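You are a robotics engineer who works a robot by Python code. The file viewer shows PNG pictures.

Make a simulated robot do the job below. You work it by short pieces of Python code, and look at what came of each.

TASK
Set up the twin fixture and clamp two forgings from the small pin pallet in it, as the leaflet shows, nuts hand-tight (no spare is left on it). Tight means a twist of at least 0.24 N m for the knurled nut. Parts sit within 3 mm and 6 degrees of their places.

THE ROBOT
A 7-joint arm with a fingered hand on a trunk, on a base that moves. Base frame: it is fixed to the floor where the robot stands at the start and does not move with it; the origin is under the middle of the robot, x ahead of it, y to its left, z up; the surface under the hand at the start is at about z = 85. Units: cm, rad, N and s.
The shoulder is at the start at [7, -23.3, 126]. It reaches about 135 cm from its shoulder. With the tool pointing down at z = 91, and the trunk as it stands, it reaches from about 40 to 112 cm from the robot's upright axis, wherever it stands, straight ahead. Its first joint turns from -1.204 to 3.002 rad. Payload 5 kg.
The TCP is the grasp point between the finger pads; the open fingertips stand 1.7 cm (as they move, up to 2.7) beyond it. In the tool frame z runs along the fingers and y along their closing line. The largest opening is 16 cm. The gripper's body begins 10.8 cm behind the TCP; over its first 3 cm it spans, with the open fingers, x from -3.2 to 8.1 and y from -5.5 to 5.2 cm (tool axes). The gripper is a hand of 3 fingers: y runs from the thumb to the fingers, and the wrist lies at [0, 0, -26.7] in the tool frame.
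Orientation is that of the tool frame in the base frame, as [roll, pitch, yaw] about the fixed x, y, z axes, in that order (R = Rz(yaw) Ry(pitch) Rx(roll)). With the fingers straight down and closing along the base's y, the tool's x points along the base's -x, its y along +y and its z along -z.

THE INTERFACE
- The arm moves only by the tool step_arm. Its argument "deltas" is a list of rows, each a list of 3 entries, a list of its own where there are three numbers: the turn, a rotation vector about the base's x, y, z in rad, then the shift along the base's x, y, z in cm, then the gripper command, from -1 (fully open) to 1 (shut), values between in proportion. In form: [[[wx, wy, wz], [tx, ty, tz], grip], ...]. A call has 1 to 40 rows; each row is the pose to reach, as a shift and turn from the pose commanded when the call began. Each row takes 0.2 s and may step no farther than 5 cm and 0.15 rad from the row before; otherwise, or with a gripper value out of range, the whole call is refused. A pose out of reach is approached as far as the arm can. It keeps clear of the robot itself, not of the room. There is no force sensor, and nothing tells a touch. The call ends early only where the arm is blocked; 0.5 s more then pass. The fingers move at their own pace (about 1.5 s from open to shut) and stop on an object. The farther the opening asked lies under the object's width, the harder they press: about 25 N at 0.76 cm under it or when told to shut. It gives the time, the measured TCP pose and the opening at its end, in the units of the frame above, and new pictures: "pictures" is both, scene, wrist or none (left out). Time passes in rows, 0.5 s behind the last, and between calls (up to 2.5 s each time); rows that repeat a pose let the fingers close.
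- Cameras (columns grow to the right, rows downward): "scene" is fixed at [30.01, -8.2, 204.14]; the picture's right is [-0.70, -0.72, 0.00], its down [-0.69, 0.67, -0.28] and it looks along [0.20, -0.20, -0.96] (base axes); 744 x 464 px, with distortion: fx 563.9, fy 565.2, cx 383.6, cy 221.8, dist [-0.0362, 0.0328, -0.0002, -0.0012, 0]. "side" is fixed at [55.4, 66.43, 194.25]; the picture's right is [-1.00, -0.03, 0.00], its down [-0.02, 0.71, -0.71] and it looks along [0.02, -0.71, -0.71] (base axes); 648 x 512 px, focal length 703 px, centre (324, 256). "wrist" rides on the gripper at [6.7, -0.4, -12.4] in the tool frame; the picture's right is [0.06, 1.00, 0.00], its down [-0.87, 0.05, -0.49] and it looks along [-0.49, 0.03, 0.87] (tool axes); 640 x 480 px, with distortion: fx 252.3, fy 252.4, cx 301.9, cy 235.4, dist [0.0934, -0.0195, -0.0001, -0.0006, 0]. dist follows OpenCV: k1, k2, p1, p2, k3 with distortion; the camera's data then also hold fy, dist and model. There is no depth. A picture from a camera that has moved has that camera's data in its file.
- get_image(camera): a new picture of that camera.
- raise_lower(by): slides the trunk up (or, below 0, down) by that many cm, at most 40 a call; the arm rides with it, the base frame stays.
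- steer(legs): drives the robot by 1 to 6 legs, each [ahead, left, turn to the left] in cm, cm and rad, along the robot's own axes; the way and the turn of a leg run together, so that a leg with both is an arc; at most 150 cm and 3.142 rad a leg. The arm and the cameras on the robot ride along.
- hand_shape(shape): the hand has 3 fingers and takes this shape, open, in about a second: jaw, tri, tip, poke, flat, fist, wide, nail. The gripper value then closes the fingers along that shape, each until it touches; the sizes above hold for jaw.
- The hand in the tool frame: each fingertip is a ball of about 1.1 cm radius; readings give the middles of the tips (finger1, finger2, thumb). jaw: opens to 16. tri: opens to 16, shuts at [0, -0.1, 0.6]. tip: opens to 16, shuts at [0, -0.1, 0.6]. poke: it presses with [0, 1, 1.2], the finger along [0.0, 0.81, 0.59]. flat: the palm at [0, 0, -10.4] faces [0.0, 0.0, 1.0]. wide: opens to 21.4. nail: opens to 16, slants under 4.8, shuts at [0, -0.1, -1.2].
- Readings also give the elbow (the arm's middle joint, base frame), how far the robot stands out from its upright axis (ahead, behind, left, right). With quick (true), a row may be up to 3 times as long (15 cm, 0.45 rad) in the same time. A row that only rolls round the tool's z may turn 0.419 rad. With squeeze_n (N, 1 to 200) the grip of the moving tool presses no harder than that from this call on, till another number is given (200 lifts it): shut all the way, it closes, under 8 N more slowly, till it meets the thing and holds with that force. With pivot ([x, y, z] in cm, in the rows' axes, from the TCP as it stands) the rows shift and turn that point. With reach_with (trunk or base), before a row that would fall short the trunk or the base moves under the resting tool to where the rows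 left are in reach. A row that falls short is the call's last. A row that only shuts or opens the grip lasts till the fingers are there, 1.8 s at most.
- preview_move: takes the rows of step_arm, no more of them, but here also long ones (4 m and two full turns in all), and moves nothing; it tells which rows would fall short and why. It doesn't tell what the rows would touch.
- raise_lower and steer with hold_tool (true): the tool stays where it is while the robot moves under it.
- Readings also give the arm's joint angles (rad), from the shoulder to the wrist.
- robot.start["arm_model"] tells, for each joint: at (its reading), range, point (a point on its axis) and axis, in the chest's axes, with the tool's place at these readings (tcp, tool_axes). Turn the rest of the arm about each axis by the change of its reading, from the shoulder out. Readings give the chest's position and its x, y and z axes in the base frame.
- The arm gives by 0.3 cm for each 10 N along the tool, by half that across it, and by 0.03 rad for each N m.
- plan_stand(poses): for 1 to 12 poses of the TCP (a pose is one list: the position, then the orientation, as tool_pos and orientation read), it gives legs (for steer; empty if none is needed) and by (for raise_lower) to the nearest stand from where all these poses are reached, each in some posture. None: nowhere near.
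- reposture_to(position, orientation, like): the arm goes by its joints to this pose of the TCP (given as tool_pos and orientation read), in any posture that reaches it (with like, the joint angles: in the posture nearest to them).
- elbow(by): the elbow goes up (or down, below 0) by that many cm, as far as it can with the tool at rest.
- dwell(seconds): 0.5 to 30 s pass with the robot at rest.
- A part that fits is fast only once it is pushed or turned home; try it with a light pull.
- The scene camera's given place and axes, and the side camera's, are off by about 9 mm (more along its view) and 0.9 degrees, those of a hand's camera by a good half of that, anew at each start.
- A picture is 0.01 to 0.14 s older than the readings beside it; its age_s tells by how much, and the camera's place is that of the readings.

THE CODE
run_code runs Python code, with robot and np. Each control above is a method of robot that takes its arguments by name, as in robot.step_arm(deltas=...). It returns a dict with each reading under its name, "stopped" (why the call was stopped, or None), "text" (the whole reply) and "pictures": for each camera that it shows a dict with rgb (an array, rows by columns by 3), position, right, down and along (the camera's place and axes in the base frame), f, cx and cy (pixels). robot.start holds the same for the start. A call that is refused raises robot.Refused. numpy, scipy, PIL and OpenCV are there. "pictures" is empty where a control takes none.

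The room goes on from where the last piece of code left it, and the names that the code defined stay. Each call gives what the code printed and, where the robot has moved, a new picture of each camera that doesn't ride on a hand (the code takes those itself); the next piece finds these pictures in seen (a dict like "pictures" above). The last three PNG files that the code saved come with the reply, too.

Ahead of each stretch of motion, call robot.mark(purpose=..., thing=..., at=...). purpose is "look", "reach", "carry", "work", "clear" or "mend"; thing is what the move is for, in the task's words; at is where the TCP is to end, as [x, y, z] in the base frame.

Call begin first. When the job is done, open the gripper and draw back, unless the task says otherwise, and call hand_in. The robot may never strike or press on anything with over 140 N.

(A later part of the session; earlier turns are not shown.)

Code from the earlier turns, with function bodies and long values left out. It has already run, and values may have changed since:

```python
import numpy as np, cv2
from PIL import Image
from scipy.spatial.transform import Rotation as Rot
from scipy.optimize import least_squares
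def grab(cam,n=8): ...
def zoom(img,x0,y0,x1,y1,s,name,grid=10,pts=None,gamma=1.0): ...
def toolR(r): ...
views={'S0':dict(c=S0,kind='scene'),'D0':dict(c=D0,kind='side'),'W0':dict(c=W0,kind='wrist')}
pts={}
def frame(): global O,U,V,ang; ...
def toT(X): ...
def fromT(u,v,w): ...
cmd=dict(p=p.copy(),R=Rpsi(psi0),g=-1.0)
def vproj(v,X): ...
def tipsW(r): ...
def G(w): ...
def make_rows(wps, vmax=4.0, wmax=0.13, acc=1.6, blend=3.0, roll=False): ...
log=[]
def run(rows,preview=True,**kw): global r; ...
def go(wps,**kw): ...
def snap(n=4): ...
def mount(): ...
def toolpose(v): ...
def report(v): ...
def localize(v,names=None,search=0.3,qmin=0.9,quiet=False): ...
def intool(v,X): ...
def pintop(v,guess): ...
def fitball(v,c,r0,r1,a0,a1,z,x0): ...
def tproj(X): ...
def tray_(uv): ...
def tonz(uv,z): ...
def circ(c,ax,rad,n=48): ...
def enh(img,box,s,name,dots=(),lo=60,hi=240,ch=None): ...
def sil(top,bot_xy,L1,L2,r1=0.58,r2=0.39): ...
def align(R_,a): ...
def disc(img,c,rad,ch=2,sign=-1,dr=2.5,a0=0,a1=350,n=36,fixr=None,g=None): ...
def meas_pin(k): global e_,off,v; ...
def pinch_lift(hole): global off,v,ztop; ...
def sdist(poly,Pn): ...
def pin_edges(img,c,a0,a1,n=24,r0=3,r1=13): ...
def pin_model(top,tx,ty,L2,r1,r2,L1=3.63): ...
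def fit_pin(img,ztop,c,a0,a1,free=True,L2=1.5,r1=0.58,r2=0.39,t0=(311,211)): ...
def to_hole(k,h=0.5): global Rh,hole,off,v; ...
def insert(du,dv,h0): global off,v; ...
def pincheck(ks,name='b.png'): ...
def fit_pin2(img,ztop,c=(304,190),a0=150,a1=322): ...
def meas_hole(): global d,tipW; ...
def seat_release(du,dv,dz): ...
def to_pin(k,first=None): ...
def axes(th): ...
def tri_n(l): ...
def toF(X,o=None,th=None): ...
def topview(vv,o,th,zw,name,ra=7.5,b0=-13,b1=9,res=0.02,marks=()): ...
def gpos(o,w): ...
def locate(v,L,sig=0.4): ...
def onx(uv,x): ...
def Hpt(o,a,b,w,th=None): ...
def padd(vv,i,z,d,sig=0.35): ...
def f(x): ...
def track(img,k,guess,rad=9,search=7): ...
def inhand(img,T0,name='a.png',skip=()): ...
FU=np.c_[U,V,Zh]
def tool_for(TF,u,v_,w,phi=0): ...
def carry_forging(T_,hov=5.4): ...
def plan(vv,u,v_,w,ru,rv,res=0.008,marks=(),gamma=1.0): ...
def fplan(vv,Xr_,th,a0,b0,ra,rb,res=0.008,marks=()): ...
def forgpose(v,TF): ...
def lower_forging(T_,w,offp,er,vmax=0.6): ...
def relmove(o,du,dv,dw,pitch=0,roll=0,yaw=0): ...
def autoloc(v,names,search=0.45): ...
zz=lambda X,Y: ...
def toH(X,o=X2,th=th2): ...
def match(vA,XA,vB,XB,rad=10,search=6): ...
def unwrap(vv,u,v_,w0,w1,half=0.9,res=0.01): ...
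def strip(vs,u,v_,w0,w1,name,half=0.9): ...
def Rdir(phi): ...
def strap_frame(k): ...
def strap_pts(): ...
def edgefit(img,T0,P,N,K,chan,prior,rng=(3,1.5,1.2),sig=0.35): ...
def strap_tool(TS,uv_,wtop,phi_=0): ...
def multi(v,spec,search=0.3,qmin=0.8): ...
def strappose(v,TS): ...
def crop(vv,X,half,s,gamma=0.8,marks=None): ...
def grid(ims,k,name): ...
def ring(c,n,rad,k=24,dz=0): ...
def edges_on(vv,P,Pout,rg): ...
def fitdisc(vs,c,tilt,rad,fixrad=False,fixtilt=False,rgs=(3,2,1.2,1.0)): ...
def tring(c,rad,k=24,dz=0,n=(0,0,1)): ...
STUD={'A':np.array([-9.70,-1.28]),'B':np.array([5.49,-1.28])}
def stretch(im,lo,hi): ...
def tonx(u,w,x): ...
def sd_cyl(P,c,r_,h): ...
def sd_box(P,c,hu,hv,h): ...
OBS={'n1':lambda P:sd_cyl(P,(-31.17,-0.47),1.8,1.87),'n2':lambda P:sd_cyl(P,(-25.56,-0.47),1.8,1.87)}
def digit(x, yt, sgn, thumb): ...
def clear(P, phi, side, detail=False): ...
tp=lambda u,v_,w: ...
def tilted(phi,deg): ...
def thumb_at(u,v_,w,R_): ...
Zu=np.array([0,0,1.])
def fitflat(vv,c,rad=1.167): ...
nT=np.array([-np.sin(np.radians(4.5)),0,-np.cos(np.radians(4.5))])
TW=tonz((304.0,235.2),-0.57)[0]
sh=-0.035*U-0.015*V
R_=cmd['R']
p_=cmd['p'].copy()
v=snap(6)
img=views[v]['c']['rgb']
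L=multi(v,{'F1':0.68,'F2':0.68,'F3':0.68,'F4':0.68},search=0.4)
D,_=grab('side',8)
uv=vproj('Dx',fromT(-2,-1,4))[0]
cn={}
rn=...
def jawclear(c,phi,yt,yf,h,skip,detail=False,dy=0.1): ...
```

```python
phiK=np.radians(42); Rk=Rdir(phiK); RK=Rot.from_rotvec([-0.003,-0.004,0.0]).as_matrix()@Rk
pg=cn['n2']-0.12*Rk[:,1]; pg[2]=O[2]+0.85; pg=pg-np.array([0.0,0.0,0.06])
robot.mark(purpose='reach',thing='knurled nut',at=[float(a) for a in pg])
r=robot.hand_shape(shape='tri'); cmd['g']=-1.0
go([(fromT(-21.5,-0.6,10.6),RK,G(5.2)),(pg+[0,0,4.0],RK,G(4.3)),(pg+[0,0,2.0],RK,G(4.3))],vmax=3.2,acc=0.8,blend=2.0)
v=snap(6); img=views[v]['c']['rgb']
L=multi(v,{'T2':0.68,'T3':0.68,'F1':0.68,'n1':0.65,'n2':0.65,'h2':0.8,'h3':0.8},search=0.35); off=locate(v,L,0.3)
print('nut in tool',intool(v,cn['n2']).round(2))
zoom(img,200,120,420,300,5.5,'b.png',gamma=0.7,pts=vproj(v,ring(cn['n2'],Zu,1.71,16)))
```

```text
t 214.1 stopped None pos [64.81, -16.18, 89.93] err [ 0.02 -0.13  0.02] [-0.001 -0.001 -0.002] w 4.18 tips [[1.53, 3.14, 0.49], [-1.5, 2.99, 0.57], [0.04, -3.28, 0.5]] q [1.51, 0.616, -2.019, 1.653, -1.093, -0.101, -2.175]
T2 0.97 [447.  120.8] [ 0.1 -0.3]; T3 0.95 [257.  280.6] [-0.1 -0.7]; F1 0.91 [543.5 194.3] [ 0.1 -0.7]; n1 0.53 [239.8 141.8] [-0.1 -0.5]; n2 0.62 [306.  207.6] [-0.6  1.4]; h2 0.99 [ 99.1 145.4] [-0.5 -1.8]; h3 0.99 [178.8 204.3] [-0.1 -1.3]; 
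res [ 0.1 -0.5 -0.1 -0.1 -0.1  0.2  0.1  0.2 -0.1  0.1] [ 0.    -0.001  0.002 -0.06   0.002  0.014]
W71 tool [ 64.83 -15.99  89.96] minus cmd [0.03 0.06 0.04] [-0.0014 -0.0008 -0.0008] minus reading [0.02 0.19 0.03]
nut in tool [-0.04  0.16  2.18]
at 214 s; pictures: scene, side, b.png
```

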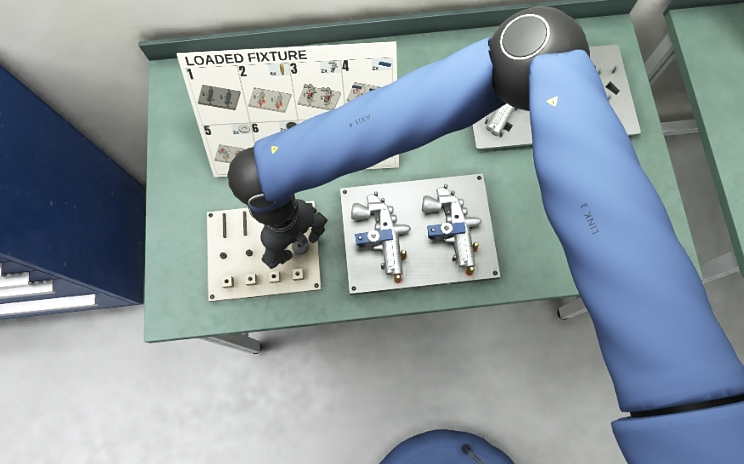

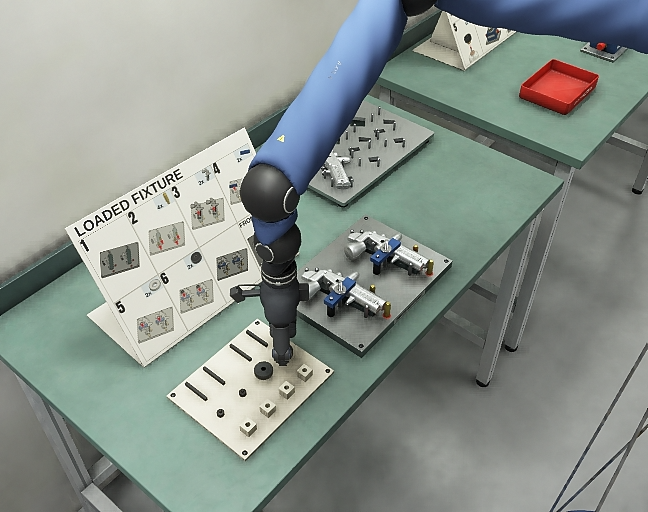

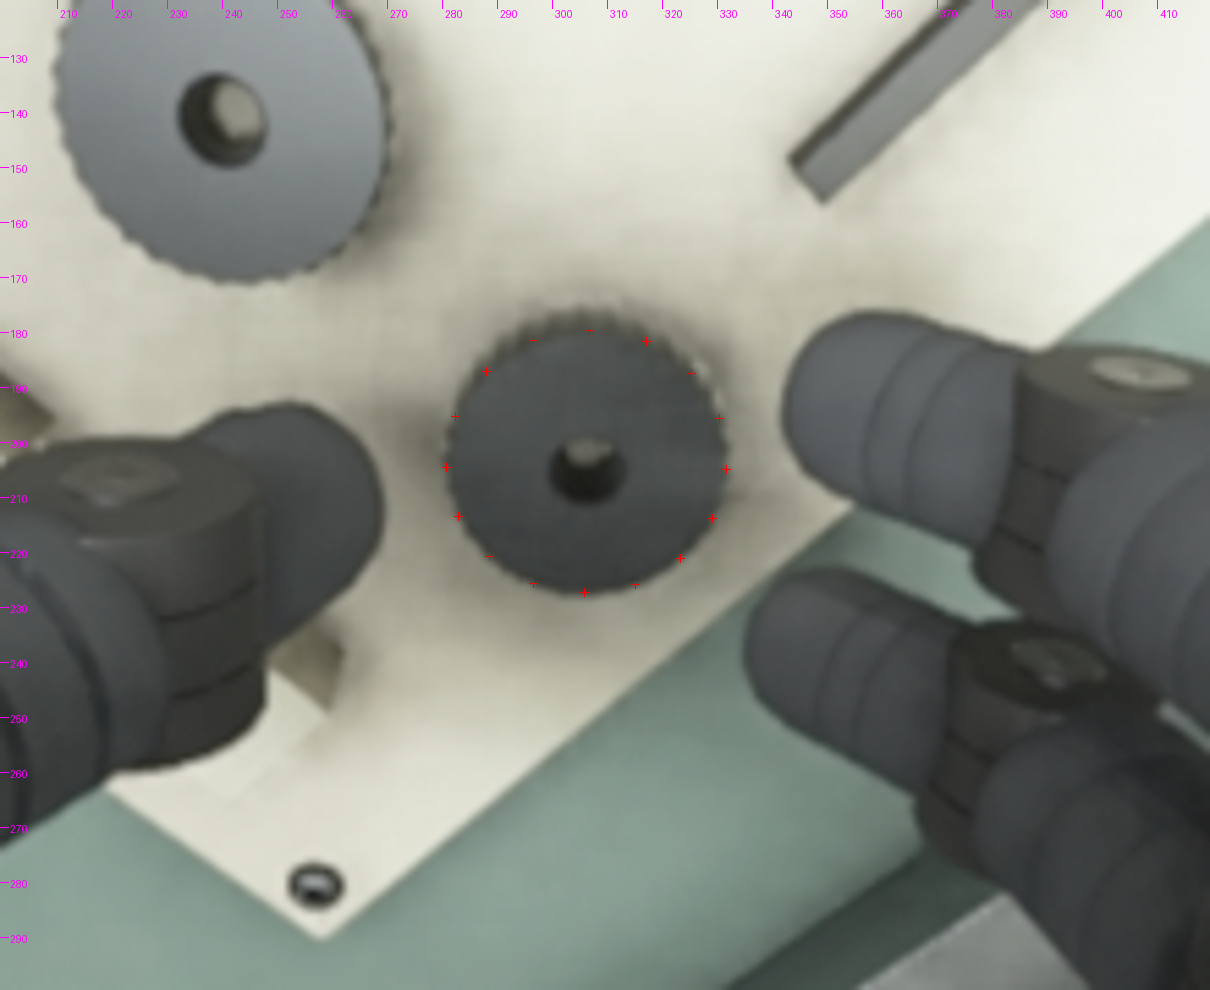

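```python
R_=cmd['R']; pg=cmd['p']+R_@np.array([-0.04,0.04,0])-[0,0,2.08]
rows=make_rows([(pg,R_,G(4.3))],vmax=0.8,acc=0.35,blend=0.5)
rows+=[(pg,R_,G(3.5)),(pg,R_,1.0),(pg,R_,1.0)]
run(rows,squeeze_n=200)
v=snap(6); img=views[v]['c']['rgb']
L=multi(v,{'T2':0.68,'T3':0.68,'F1':0.68,'h2':0.8,'h3':0.8},search=0.35); off=locate(v,L,0.3)
TN=intool(v,cn['n2']); print('nut in tool',TN.round(2))
zoom(img,255,165,365,265,10,'b.png',gamma=0.6,pts=np.vstack([vproj(v,ring(cn['n2'],Zu,1.71,16)),vproj(v,ring(cn['n2'],Zu,0.41,8))]))
```

```text
t 216.3 stopped None pos [64.78, -16.03, 87.96] err [0.02 0.06 0.13] [ 0.001 -0.001 -0.004] w 3.21 tips [[1.55, 2.19, 0.51], [-1.54, 2.31, 0.47], [-0.03, -2.44, 0.28]] q [1.484, 0.607, -2.025, 1.628, -1.072, -0.113, -2.189]
T2 0.97 [466.  123.4] [ 3.7 -1.6]; T3 0.94 [252.9 296.7] [ 2.2 -0.7]; F1 0.89 [574.3 205.9] [ 4.4 -1.8]; h2 0.99 [ 69.8 151.8] [ 2.7 -1.6]; h3 0.59 [163.7 216.4] [ 2.7 -1.7]; 
res [ 0.  -0.4 -0.2 -0.1 -0.1  0.3  0.   0.2] [-0.     0.001 -0.    -0.101  0.128 -0.005]
W72 tool [ 64.79 -16.02  87.9 ] minus cmd [0.03 0.07 0.07] [ 0.0004 -0.0009 -0.001 ] minus reading [ 0.01  0.01 -0.06]
nut in tool [0.01 0.15 0.13]
at 216 s; pictures: scene, side, b.png
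```

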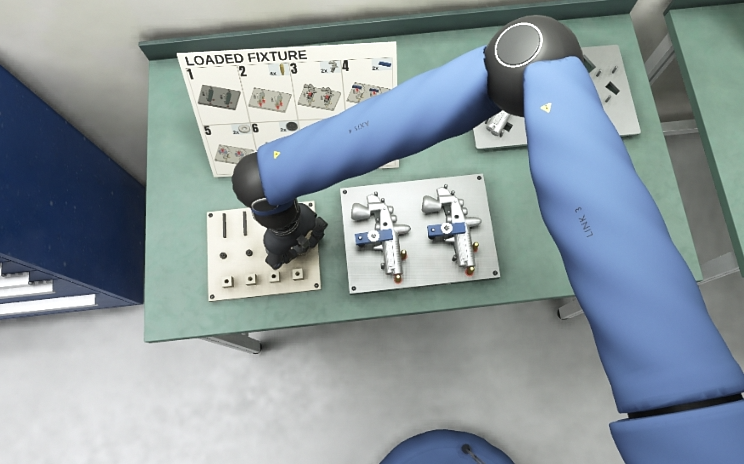

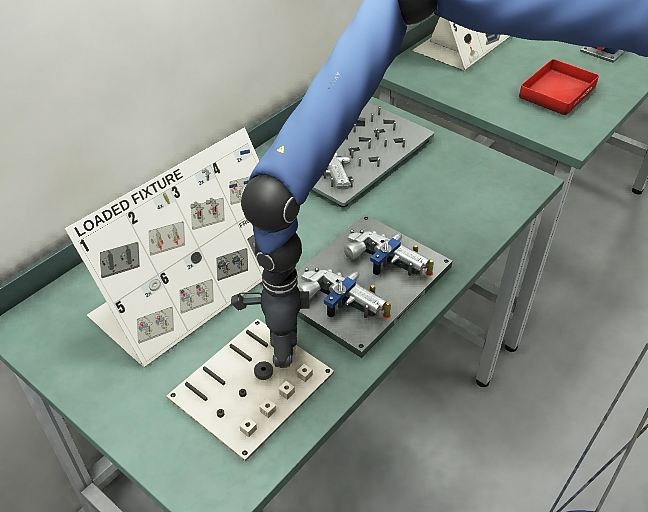

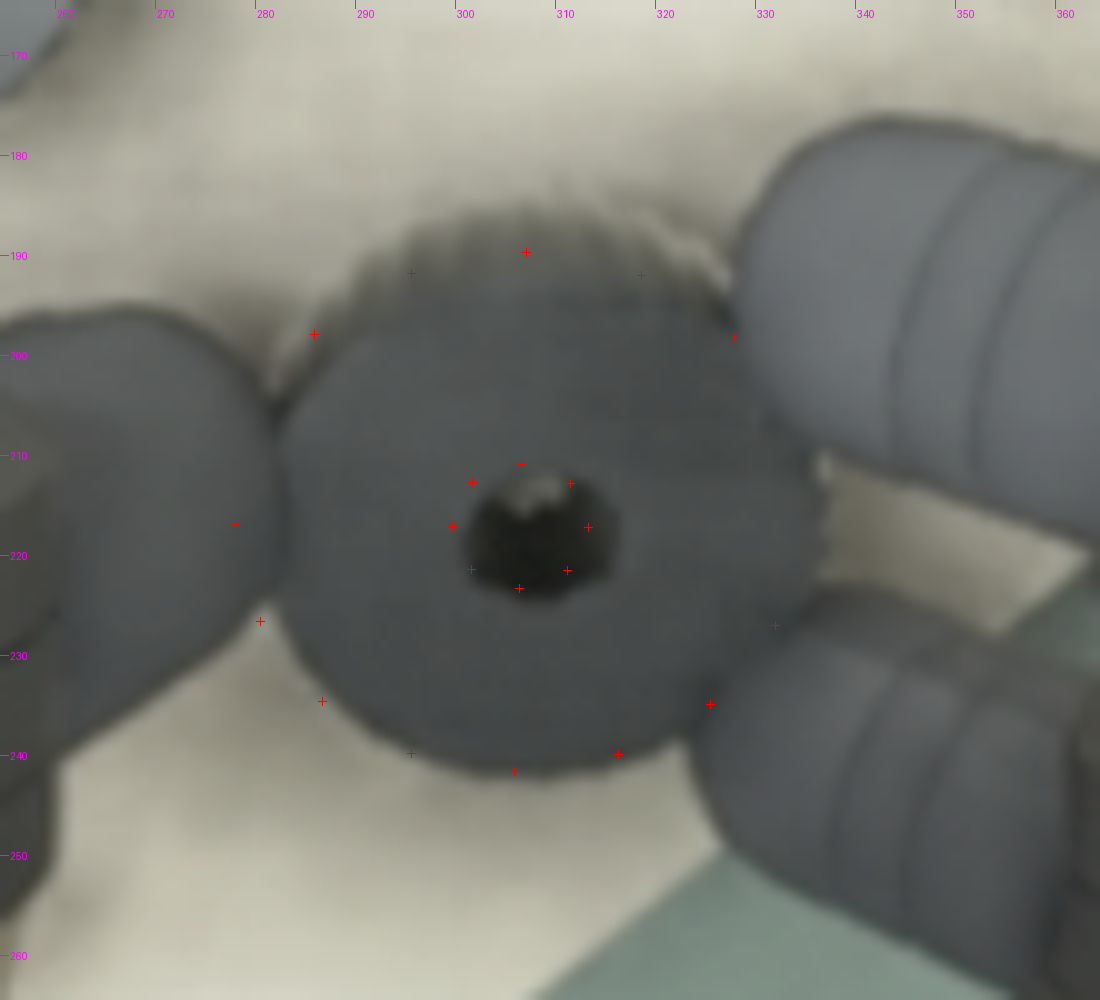

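```python
TN=tonz((308.6,217.9),0.11)[0]; print(TN)
phi0=np.radians(78); Rt=Rdir(phi0); ph=fromT(*STUD['A'],8.6)-Rt@TN-np.array([0.04,0.0,0.05]); Rc=Rot.from_rotvec([-0.001,-0.003,0]).as_matrix()@Rt
p_=cmd['p'].copy()
robot.mark(purpose='carry',thing='knurled nut',at=[float(a) for a in ph-[0,0,0.5]])
go([(p_+[0,0,1.8],cmd['R'],1.0),(np.r_[(p_+0.25*(ph-p_))[:2],O[2]+10.4],Rot.from_rotvec([0,0,0.35]).as_matrix()@cmd['R'],1.0),(np.r_[ph[:2],O[2]+10.4],Rc,1.0),(ph,Rc,1.0)],vmax=2.8,acc=0.6,blend=2.0)
v=snap(6); img=views[v]['c']['rgb']
L=multi(v,{'T2':0.68,'T3':0.68,'F1':0.68,'F2':0.68,'F3':0.68,'F4':0.68,'h4':0.8,'h3':0.8,'n1':0.65},search=0.35); off=locate(v,L,0.3)
Image.fromarray(img).resize((1280,960),Image.BICUBIC).save('a.png')
zoom(img,255,165,365,265,10,'b.png',gamma=0.6,pts=np.vstack([tproj(tring(TN,1.71,16)),tproj(tring(TN,0.41,8)),vproj(v,ring(fromT(*STUD['A'],7.17),Zu,0.3,8))]))
p_,R_=toolpose(v); print('nut top',toT(p_+R_@TN).round(3),'axis',(FU.T@R_[:,2]).round(4))
```

```text
[-0.02392999  0.27312693  0.11      ]
t 219.4 stopped None pos [54.28, -27.93, 95.76] err [ 0.21 -0.06 -0.02] [-0.001  0.003  0.003] w 3.08 tips [[1.56, 2.27, 0.48], [-1.54, 2.31, 0.47], [-0.03, -2.44, 0.28]] q [1.669, 0.894, -2.136, 1.958, -1.094, -0.127, -2.815]
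F1 0.97 [461.7  78.9] [ 1.5 -1. ]; F2 0.93 [422.8 347.6] [0.5 1.1]; F3 0.58 [261.4 360.3] [ 0.8 -0.3]; F4 0.96 [178.7 126.9] [ 1.4 -0.4]; 
res [ 0.1  0.5  0.4 -0.5 -0.3 -0.1] [-0.002  0.002  0.002 -0.063 -0.033  0.001]
W73 tool [ 54.18 -27.87  95.82] minus cmd [ 0.11 -0.01  0.03] [0.0024 0.0037 0.003 ] minus reading [-0.1   0.06  0.06]
nut top [-9.741 -1.217  8.582] axis [-0.0007 -0.0014 -1.    ]
at 219 s; pictures: scene, side, a.png, b.png
```

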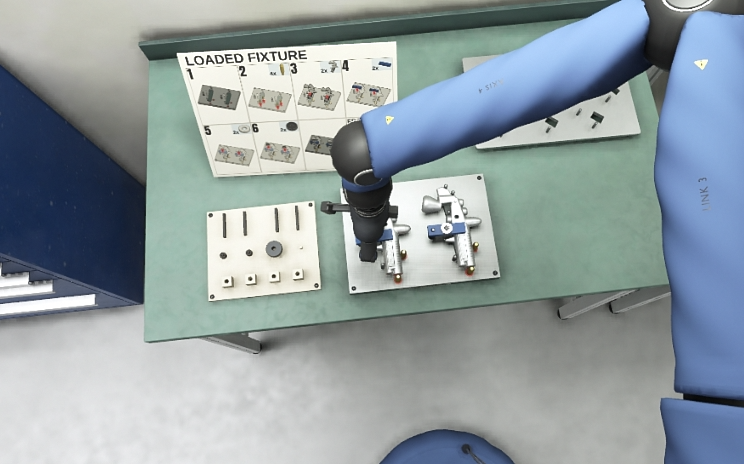

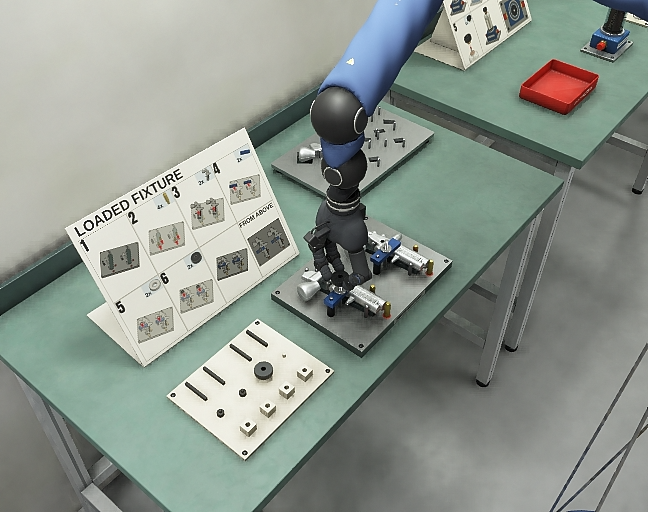

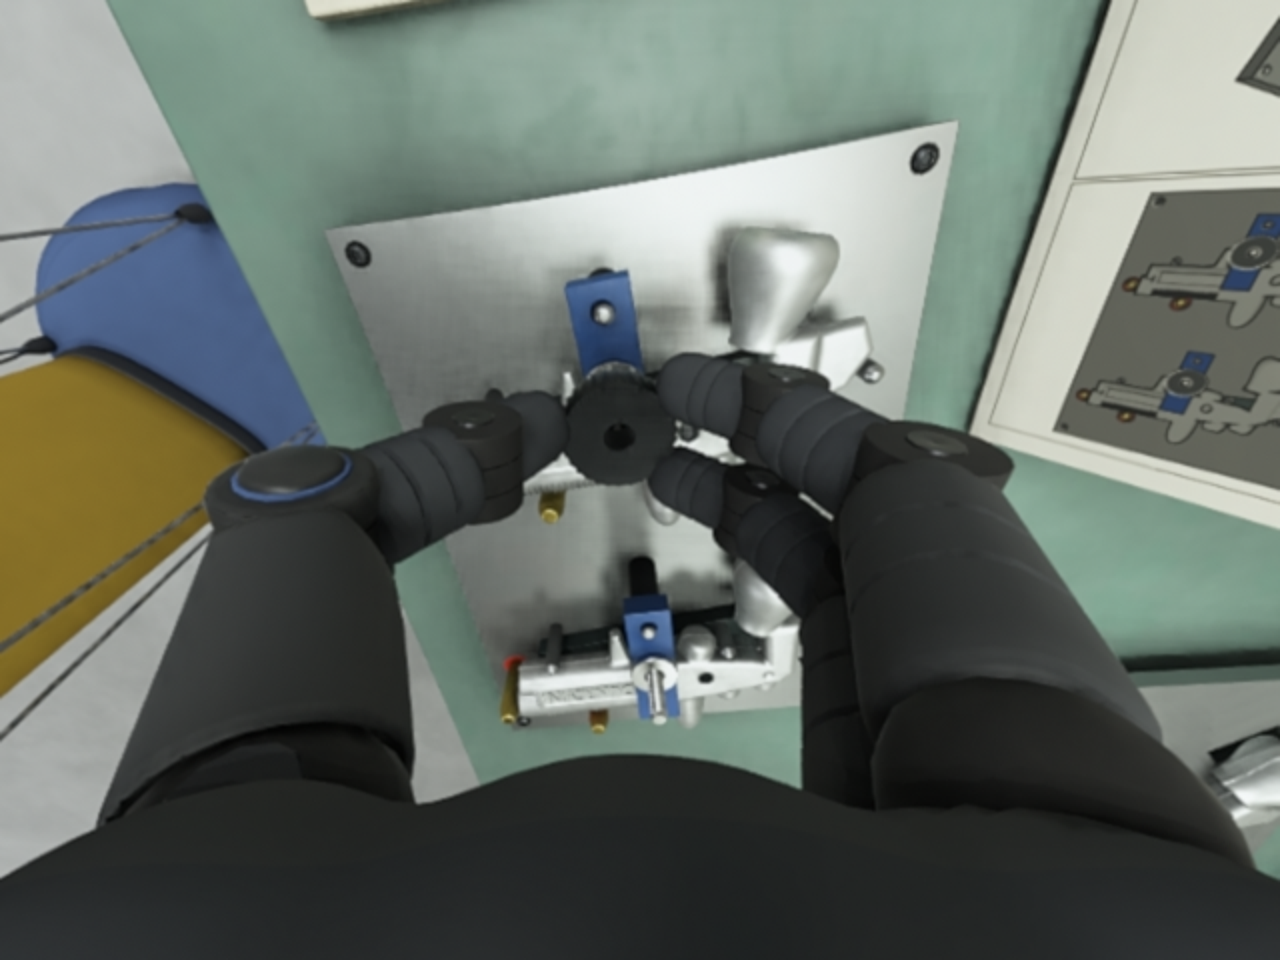

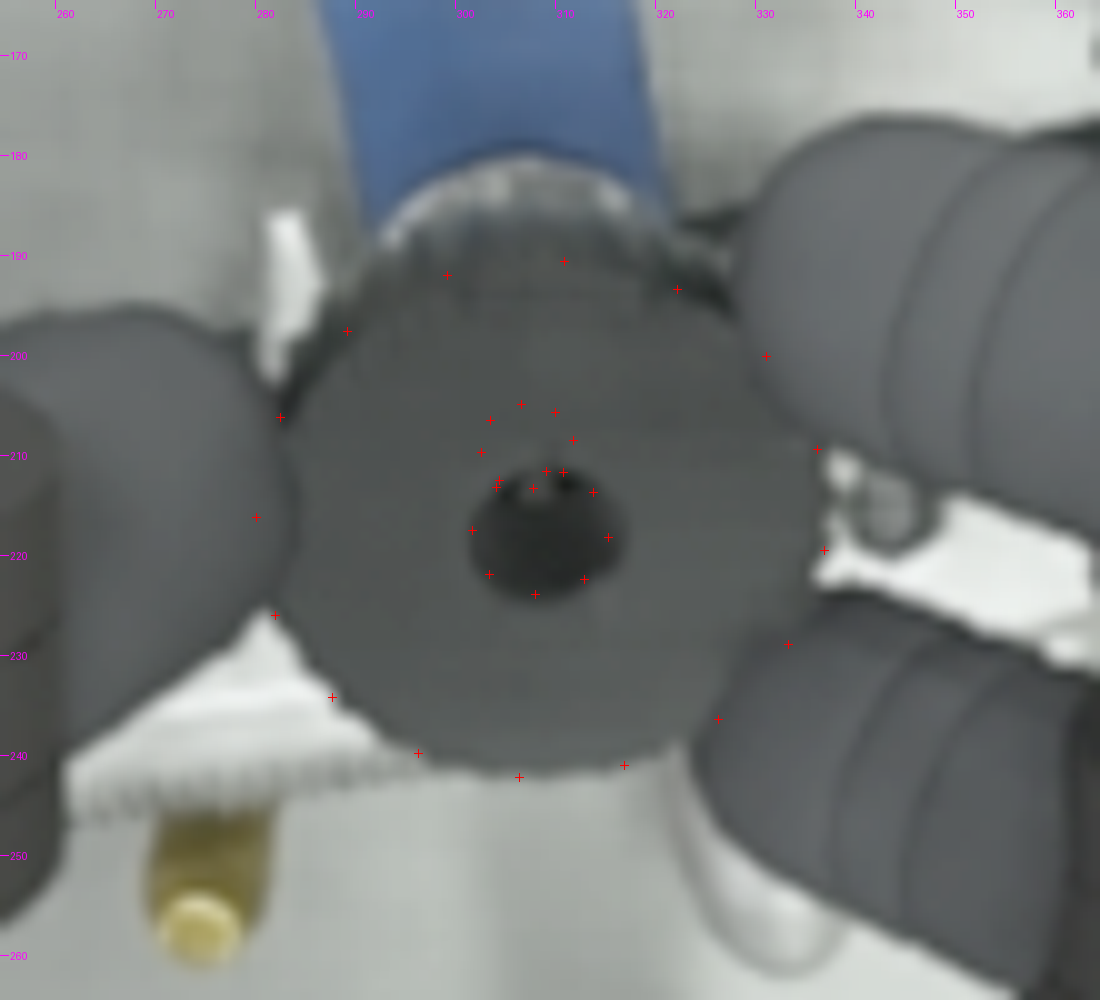

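```python
D,_=grab('side',12); views['Dx']=dict(c=D,kind='side')
uv=vproj('Dx',fromT(*STUD['A'],7))[0]
zoom(D['rgb'],int(uv[0])-30,int(uv[1])-25,int(uv[0])+30,int(uv[1])+30,16,'a.png',gamma=0.5,pts=vproj('Dx',np.array([fromT(*STUD['A'],w) for w in (4.8,6.75,7.17,7.5,8.58)])))
uv=vproj('Dx',fromT(-28.4,-0.47,0))[0]
zoom(D['rgb'],int(uv[0])-30,int(uv[1])-25,int(uv[0])+30,int(uv[1])+25,16,'b.png',gamma=0.6,pts=vproj('Dx',np.array([fromT(u,-0.47,w) for u in(-31.18,-25.59) for w in (-1.18,-0.38,0.65)])))
grid([crop(k,cn[n]-[0,0,0.8],h_,s_,gamma=0.5,marks=np.vstack([ring(cn[n],Zu,1.71,dz=-1.1),ring(cn[n],Zu,0.9,12,dz=-1.83)])) for k,n,h_,s_ in [('W49','n2',50,4),('W54','n2',50,4),('W46','n1',50,4),('W47','n1',50,4),('W2','n1',25,8),('W45','n1',40,5)]],3,'c.png')
```

```text
at 219 s; pictures: a.png, b.png, c.png
```

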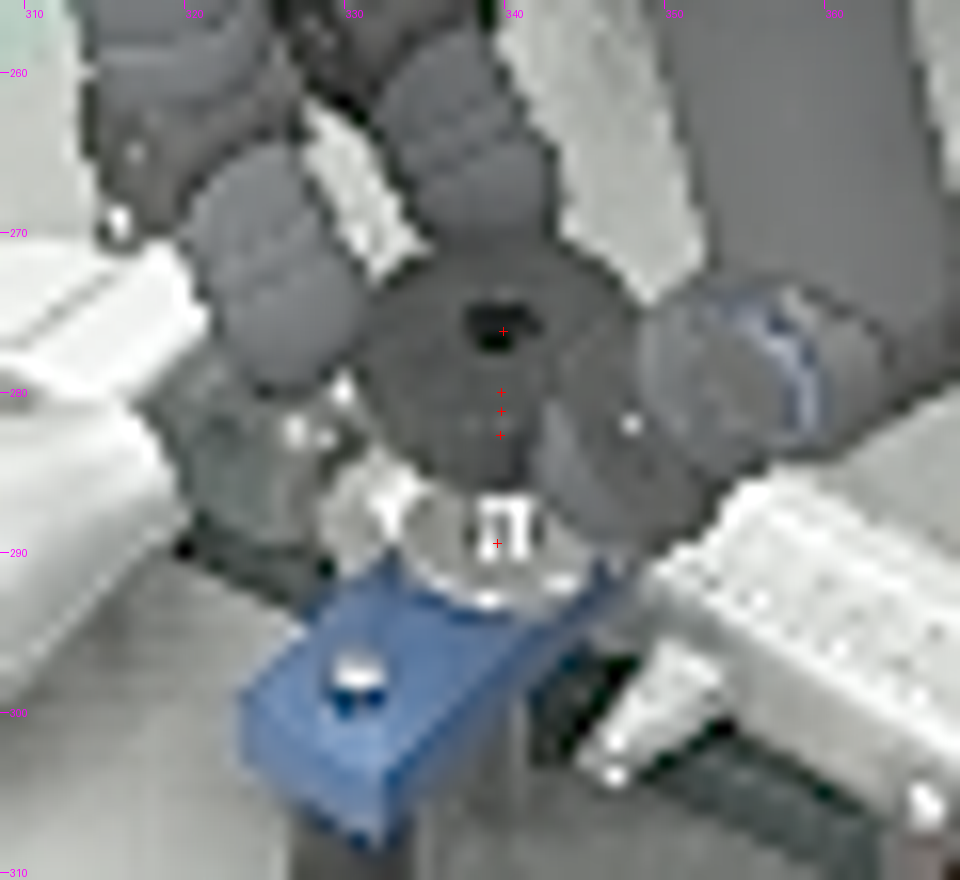

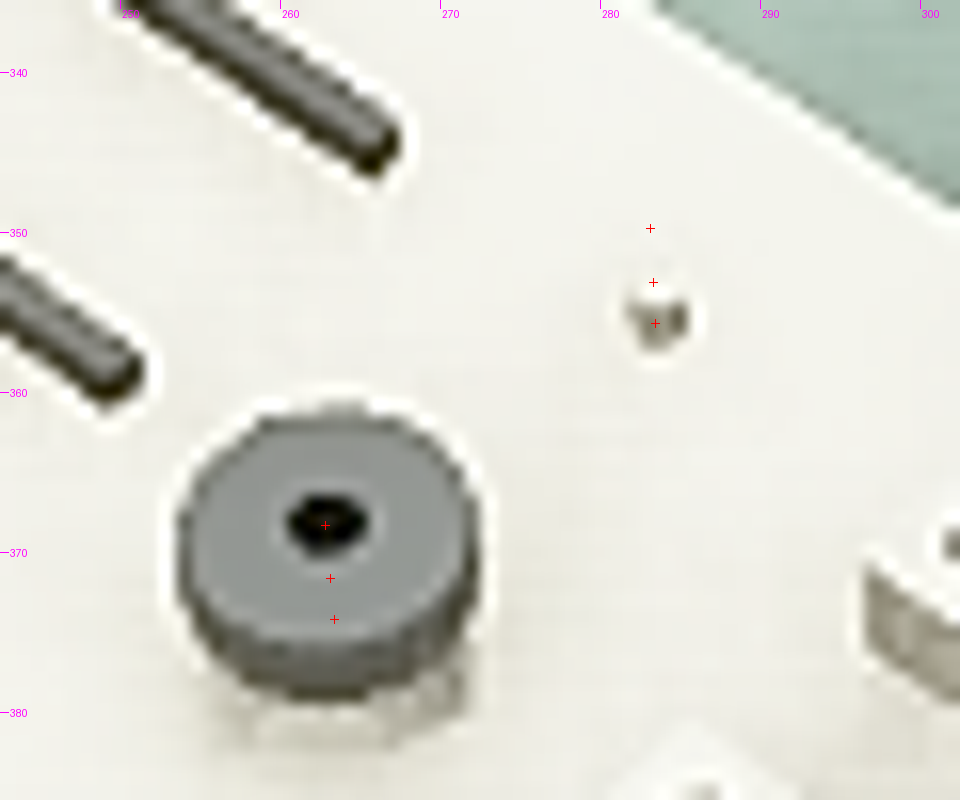

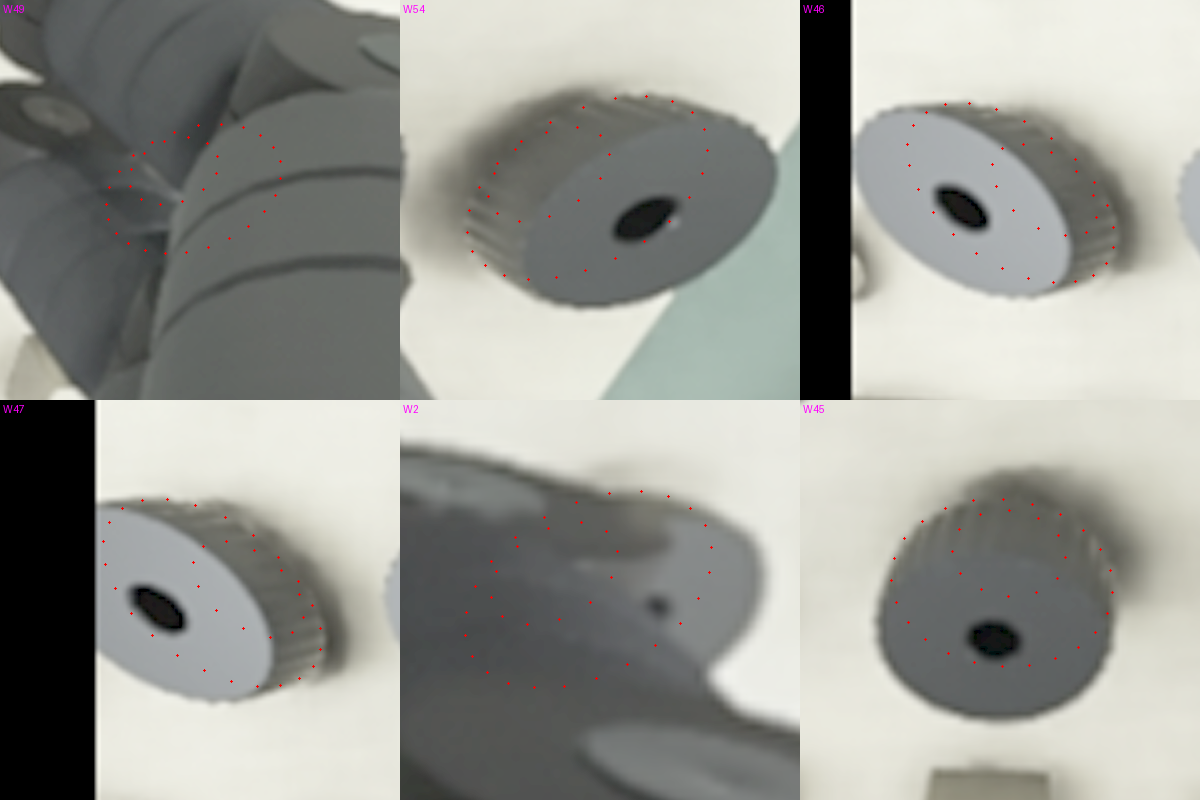

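```python
def nutstate(v,spec=None,show=None):
    img=views[v]['c']['rgb']
    L=multi(v,spec or {'F1':0.68,'F2':0.68,'F3':0.68,'F4':0.68},search=0.4,qmin=0.85); off=locate(v,L,0.3)
    # hole centre in the picture by dark-blob template
    g=img[195:240,288:330].astype(float).mean(2); return off
p_=cmd['p'].copy(); sh=0.025*U-0.06*V
run([(p_+sh*s-[0,0,h],cmd['R'],1.0) for s,h in ((0.8,0.03),(1,0.12),(1,0.22),(1,0.32),(1,0.4))])
v=snap(6); img=views[v]['c']['rgb']; nutstate(v)
zoom(img,255,165,365,265,10,'b.png',gamma=0.6,pts=np.vstack([tproj(tring(TN,1.71,16)),tproj(tring(TN,0.41,8)),vproj(v,ring(fromT(*STUD['A'],7.17),Zu,0.3,8))]))
p_,R_=toolpose(v); print('nut top',toT(p_+R_@TN).round(3),'axis',(FU.T@R_[:,2]).round(4))
```

```text
t 220.4 stopped None pos [54.06, -27.83, 95.45] err [0.05 0.02 0.07] [-0.001  0.003  0.003] w 3.08 tips [[1.56, 2.27, 0.48], [-1.54, 2.31, 0.47], [-0.02, -2.28, 0.26]] q [1.663, 0.892, -2.136, 1.957, -1.091, -0.133, -2.817]
F1 0.97 [465.4  77.8] [2.7 0.2]; F2 0.95 [422.5 347. ] [-0.7 -0.9]; F3 0.53 [261.  363.2] [1.  1.1]; F4 0.95 [176.8 126.9] [2.4 0.6]; 
res [-0.3  0.2  1.2  0.1 -0.1 -0.5] [ 0.005  0.     0.001 -0.005  0.198  0.006]
W74 tool [ 54.15 -27.83  95.53] minus cmd [0.14 0.02 0.15] [-0.0054  0.0083  0.0029] minus reading [0.09 0.   0.08]
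nut top [-9.756 -1.272  8.296] axis [ 0.0083 -0.0002 -1.    ]
at 220 s; pictures: scene, side, b.png
```

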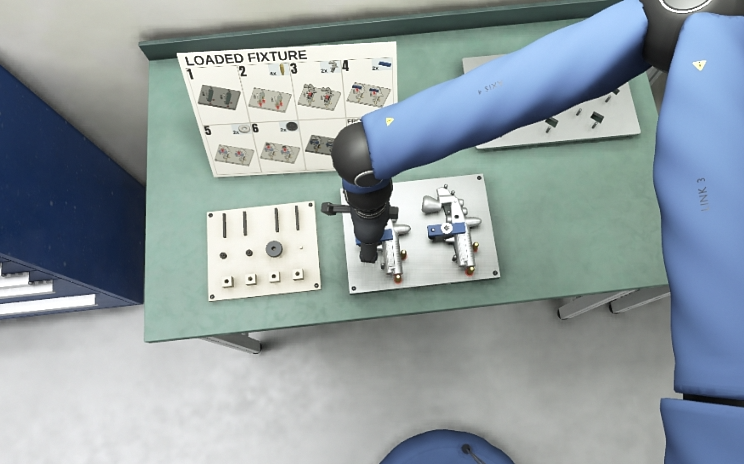

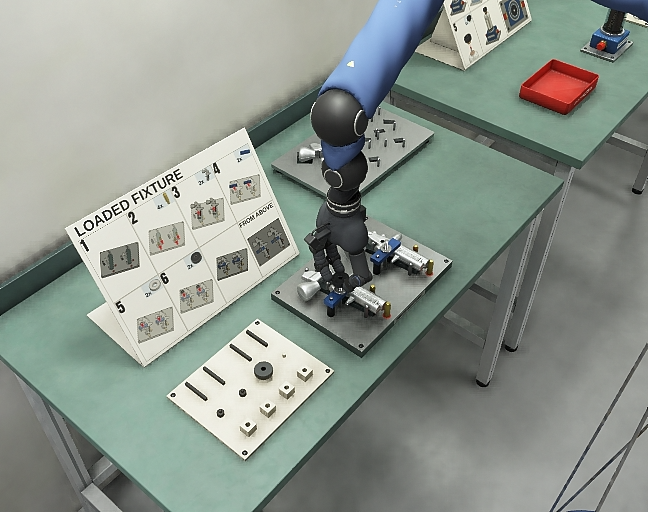

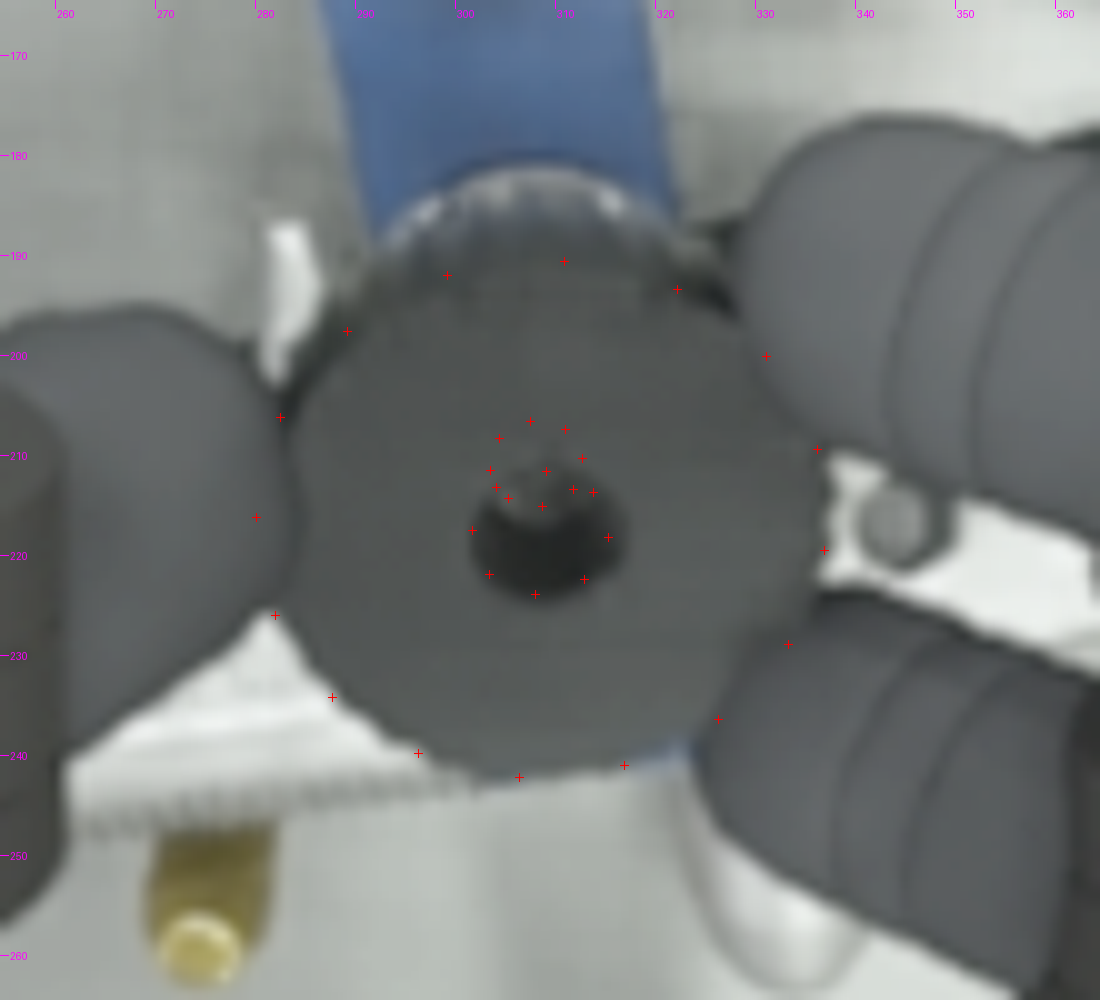

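```python
pts['hpA']=fromT(-12.49,-1.28,4.8); pts['hpB']=fromT(2.70,-1.28,4.8); pts['oB']=fromT(8.18,1.48,3.2); pts['oA']=fromT(-7.01,1.49,3.2)
def relloc(v,ref,spec,qmin=0.85,quiet=False,guess=None):
    views[v]['e']=np.zeros(6); L=[]
    for k,rad in spec.items():
        uv,q,ua=match(ref,pts[k],v,pts[k],rad=rad,search=7)
        if q>qmin: L.append((pts[k],uv))
        elif not quiet: print('drop',k,round(float(q),2))
    return locate(v,L,0.25)
L=multi('W73',{'F1':0.68,'F4':0.68},search=0.4)+[(pts['SB'],np.array([329.3,359.2])),(pts['PA1'],np.array([274.4,257.5]))]; locate('W73',L,0.4)
specA={'F1':9,'F4':8,'hpA':8,'PA1':6,'gA1':7,'SB':5,'PB2':5,'oB':5,'hpB':5}
relloc('W74','W73',specA)
for vv in('W73','W74'):
    p_,R_=toolpose(vv); print('nut top',toT(p_+R_@TN).round(3),'axis',(FU.T@R_[:,2]).round(4))
def nut_in_hand(img,T0,quiet=False):
    # centre from the far rim and hole edge; tool-z fixed by T0
    P=[];N=[];K=[]
    for a in np.radians(np.arange(100,261,16)): P.append([0.41*np.cos(a),0.41*np.sin(a),0]); N.append([np.cos(a),np.sin(a),0]); K.append('h')
    P=np.array(P); N=np.array(N); c=T0.copy(); im=cv2.GaussianBlur(img.astype(np.float32).mean(2),(0,0),0.5)
    for rg in (2.5,1.5):
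        uv=tproj(c+P); nn=tproj(c+P+0.02*N)-uv; nn/=np.linalg.norm(nn,axis=1)[:,None]
        s=np.arange(-rg-0.5,rg+0.51,0.1); Q=(uv[:,None]+s[None,:,None]*nn[:,None]).astype(np.float32); pr=cv2.remap(im,Q[...,0],Q[...,1],cv2.INTER_CUBIC)
        gr=pr[:,10:]-pr[:,:-10]; sm=(s[10:]+s[:-10])/2; w_=np.clip(gr-0.5*gr.max(1)[:,None],0,None); dd=(w_@sm)/np.maximum(w_.sum(1),1e-6); ob=uv+dd[:,None]*nn
        so=least_squares(lambda y:((tproj(np.r_[y[:2],c[2]]+P*y[2])-ob)*nn).sum(1).tolist()+[(y[2]-1.08)*30],np.r_[c[:2],1.08],loss='soft_l1',f_scale=0.3); c[:2]=so.x[:2]
    return c
for vv in('W72','W73','W74'): print(vv,nut_in_hand(views[vv]['c']['rgb'],TN).round(3))
```

```text
F1 0.97 [461.7  78.9] [ 1.5 -1. ]; F4 0.96 [178.7 126.9] [ 1.4 -0.4]; 
res [ 0.2  0.1 -0.2  0.   0.1 -0.9 -0.3  0.8] [-0.001  0.002  0.    -0.089 -0.004  0.   ]
W73 tool [ 54.16 -27.85  95.82] minus cmd [0.09 0.01 0.03] [0.0013 0.003  0.0016] minus reading [-0.12  0.08  0.06]
res [-0.  -0.1  0.   0.1  0.1  0.1 -0.   0.1  0.1 -0.1 -0.2 -0.1  0.  -0.1 -0.1  0.  -0.   0.1] [-0.003  0.002  0.    -0.118  0.077 -0.041]
W74 tool [ 54.1  -27.86  95.43] minus cmd [ 0.09 -0.01  0.05] [0.0006 0.0032 0.0011] minus reading [ 0.04 -0.03 -0.02]
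nut top [-9.742 -1.247  8.584] axis [-0.0003 -0.0002 -1.    ]
nut top [-9.7   -1.293  8.196] axis [ 0.0004  0.0001 -1.    ]
W72 [-0.04   0.259  0.11 ]
W73 [-0.05   0.281  0.11 ]
W74 [-0.046  0.295  0.11 ]
at 220 s; pictures: none, as the robot has not moved
```

```python
TN=np.array([-0.04,0.29,0.11])
for it in range(4):
    p_=cmd['p'].copy()
    run([(p_-[0,0,h],cmd['R'],1.0) for h in (0.12,0.24,0.33)])
    ref=v; v=snap(4); img=views[v]['c']['rgb']; off=relloc(v,'W73',specA,qmin=0.8)
    c_=nut_in_hand(img,TN); p_,R_=toolpose(v); print('nut top',toT(p_+R_@TN).round(3),'in hand',c_.round(3))
    if off[2]>0.13 or c_[0]<-0.085: break
zoom(img,255,165,365,265,10,'b.png',gamma=0.6,pts=np.vstack([tproj(tring(TN,1.71,16)),vproj(v,ring(fromT(*STUD['A'],7.17),Zu,0.3,8))]))
```

```text
t 221.3 stopped None pos [54.14, -28.05, 95.15] err [ 0.13 -0.2   0.1 ] [-0.001  0.003  0.003] w 3.03 tips [[1.56, 2.27, 0.48], [-1.53, 2.36, 0.53], [-0.02, -2.28, 0.26]] q [1.658, 0.894, -2.138, 1.955, -1.087, -0.138, -2.819]
res [ 0.   0.  -0.   0.1  0.1  0.  -0.   0.1  0.  -0.  -0.1 -0.3  0.1  0.1  0.  -0.2 -0.2  0.1] [-0.002  0.001  0.    -0.078 -0.103 -0.103]
W75 tool [ 54.04 -27.87  95.11] minus cmd [ 0.04 -0.02  0.06] [-0.0004  0.0006  0.0018] minus reading [-0.1   0.18 -0.04]
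nut top [-9.64  -1.318  7.878] in hand [-0.033  0.304  0.11 ]
t 222.3 stopped None pos [54.07, -27.92, 94.66] err [ 0.06 -0.07 -0.06] [-0.002  0.001  0.003] w 2.94 tips [[1.56, 2.27, 0.48], [-1.59, 2.27, 0.49], [-0.11, -2.39, 0.32]] q [1.651, 0.89, -2.138, 1.951, -1.082, -0.141, -2.82]
res [-0.  -0.  -0.   0.   0.   0.1 -0.   0.1  0.2 -0.1 -0.1 -0.2 -0.   0.   0.1 -0.1 -0.1  0.2] [-0.002  0.001  0.001 -0.061  0.02   0.031]
W76 tool [ 54.09 -27.84  94.7 ] minus cmd [ 0.08  0.01 -0.02] [0.0003 0.0011 0.001 ] minus reading [0.02 0.08 0.04]
nut top [-9.69  -1.299  7.47 ] in hand [-0.04   0.292  0.11 ]
t 223.2 stopped None pos [54.21, -27.82, 94.59] err [0.2  0.03 0.2 ] [-0.002 -0.002  0.003] w 2.95 tips [[1.56, 2.27, 0.48], [-1.59, 2.27, 0.49], [-0.02, -2.28, 0.34]] q [1.649, 0.888, -2.138, 1.95, -1.082, -0.145, -2.82]
res [-0.   0.  -0.1 -0.   0.1  0.1 -0.1  0.1  0.1 -0.  -0.2 -0.2  0.2  0.  -0.  -0.1 -0.   0.1] [-0.002  0.003  0.    -0.198 -0.005 -0.033]
W77 tool [ 54.09 -27.84  94.65] minus cmd [0.09 0.01 0.25] [-0.0014 -0.0013  0.0012] minus reading [-0.12 -0.02  0.06]
nut top [-9.695 -1.297  7.413] in hand [-0.072  0.298  0.11 ]
at 223 s; pictures: scene, side, b.png
```

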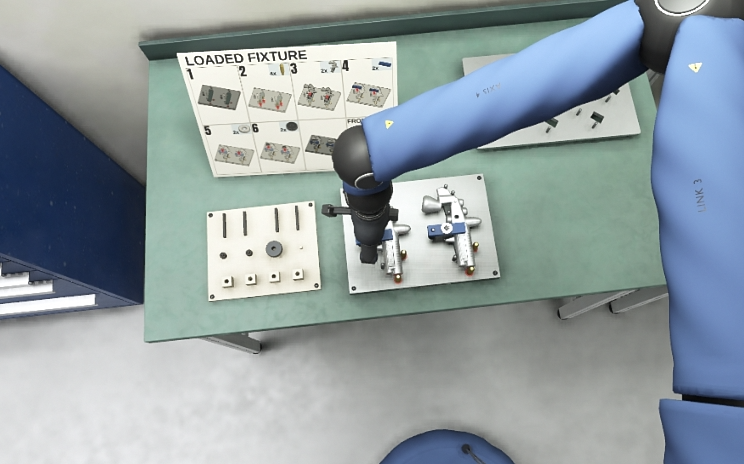

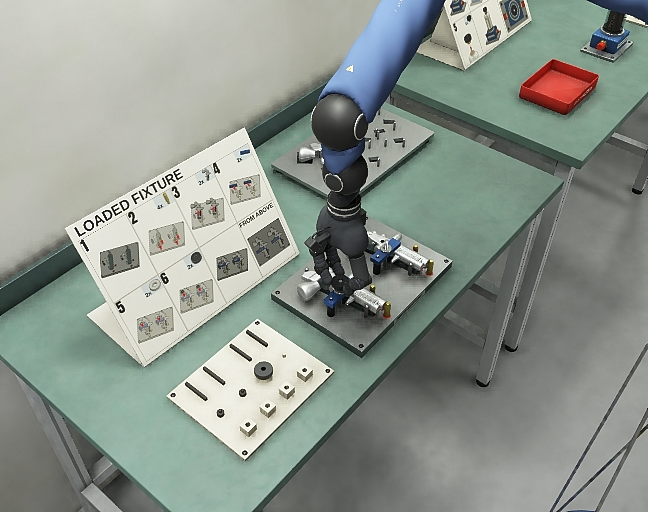

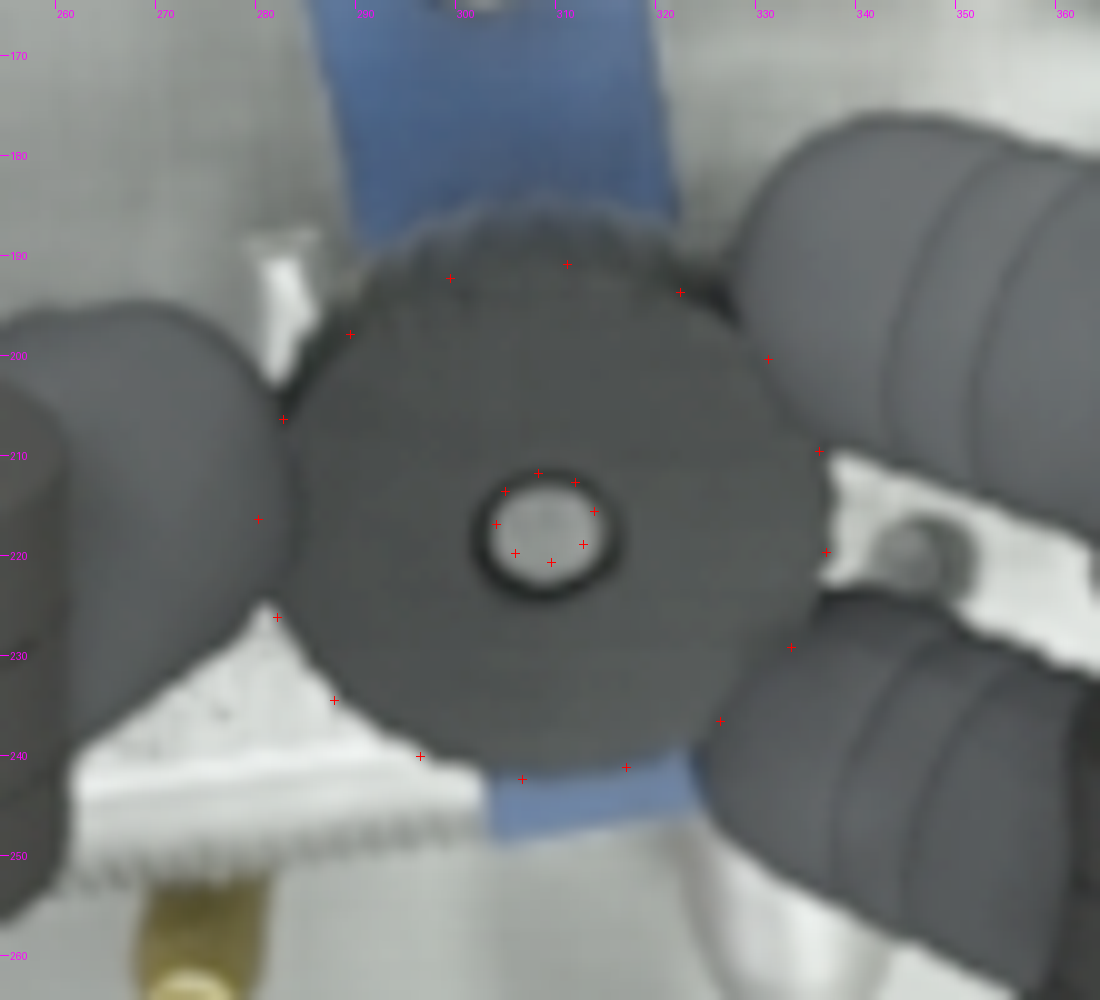

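```python
def profile(total,vmax=0.41,acc=0.14):
    n=1
    while True:
        st=np.minimum(np.minimum(acc*np.arange(1,n+1),acc*np.arange(n,0,-1)),vmax)
        if st.sum()>=abs(total): break
        n+=1
    return np.cumsum(st/st.sum()*total)
def roll(rows,pivot=None,**kw):
    # rows: (angle about the commanded tool z, dz, grip); clockwise from above is positive
    global r
    zt=cmd['R'][:,2]; d=[[[float(x) for x in a*zt],[0.0,0.0,float(dz)],float(g)] for a,dz,g in rows]
    if pivot is not None: kw['pivot']=[float(x) for x in pivot]
    r=robot.step_arm(deltas=d,**kw)
    a,dz,g=rows[-1]; Rr=Rot.from_rotvec(a*zt).as_matrix(); pv=np.zeros(3) if pivot is None else np.array(pivot)
    cmd['p']=cmd['p']+pv-Rr@pv+[0,0,dz]; cmd['R']=Rr@cmd['R']; cmd['g']=g
    er=Rot.from_matrix(toolR(r)@cmd['R'].T).as_rotvec()
    print('t',r['clock'],'stopped',r['stopped'],'err',(np.array(r['tool_pos'])-cmd['p']).round(2),er.round(3),'w',r['gripper_width'],'tips',r['fingertips'],'q7',r['joint angles'][6]); log.append((dict(cmd),r)); return r
robot.mark(purpose='work',thing='knurled nut',at=[float(a) for a in cmd['p']-[0,0,0.7]])
pv=cmd['R']@np.array([TN[0],TN[1],0.0])
ang_=profile(5.65,0.3,0.1); print(len(ang_))
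try:
    roll([(a,0.0,1.0) for a in ang_],pivot=pv)
except robot.Refused as e:
    print('refused',e)
if cmd['R'] is not None and r['clock']>223.5:
    v=snap(6); img=views[v]['c']['rgb']
    L=multi(v,{'F1':0.68,'F2':0.68,'F3':0.68,'F4':0.68,'T2':0.68,'T3':0.68},search=0.4,qmin=0.85)
    Image.fromarray(img).resize((1280,960),Image.BICUBIC).save('a.png')
    zoom(img,255,165,365,265,10,'b.png',gamma=0.6,pts=np.vstack([tproj(tring(TN,1.71,16)),vproj(v,ring(fromT(*STUD['A'],7.17),Zu,0.3,8))]))
```

```text
21
t 227.7 stopped None err [ 0.24 -0.05  0.13] [-0.    -0.001 -0.004] w 2.95 tips [[1.46, 2.14, 0.6], [-1.54, 2.4, 0.45], [-0.02, -2.28, 0.34]] q7 2.773
F1 0.94 [461.6 189.9] [0.3 0.1]; F2 0.18 [298.3 376.8] [ 0.2 -0.2]; F3 0.99 [123.3 328.3] [-5.9  0.1]; F4 0.98 [215.6  39.3] [2.1 0.8]; T2 0.97 [522.1  78.6] [-0.3  1.2];
at 228 s; pictures: scene, side, a.png, b.png
```

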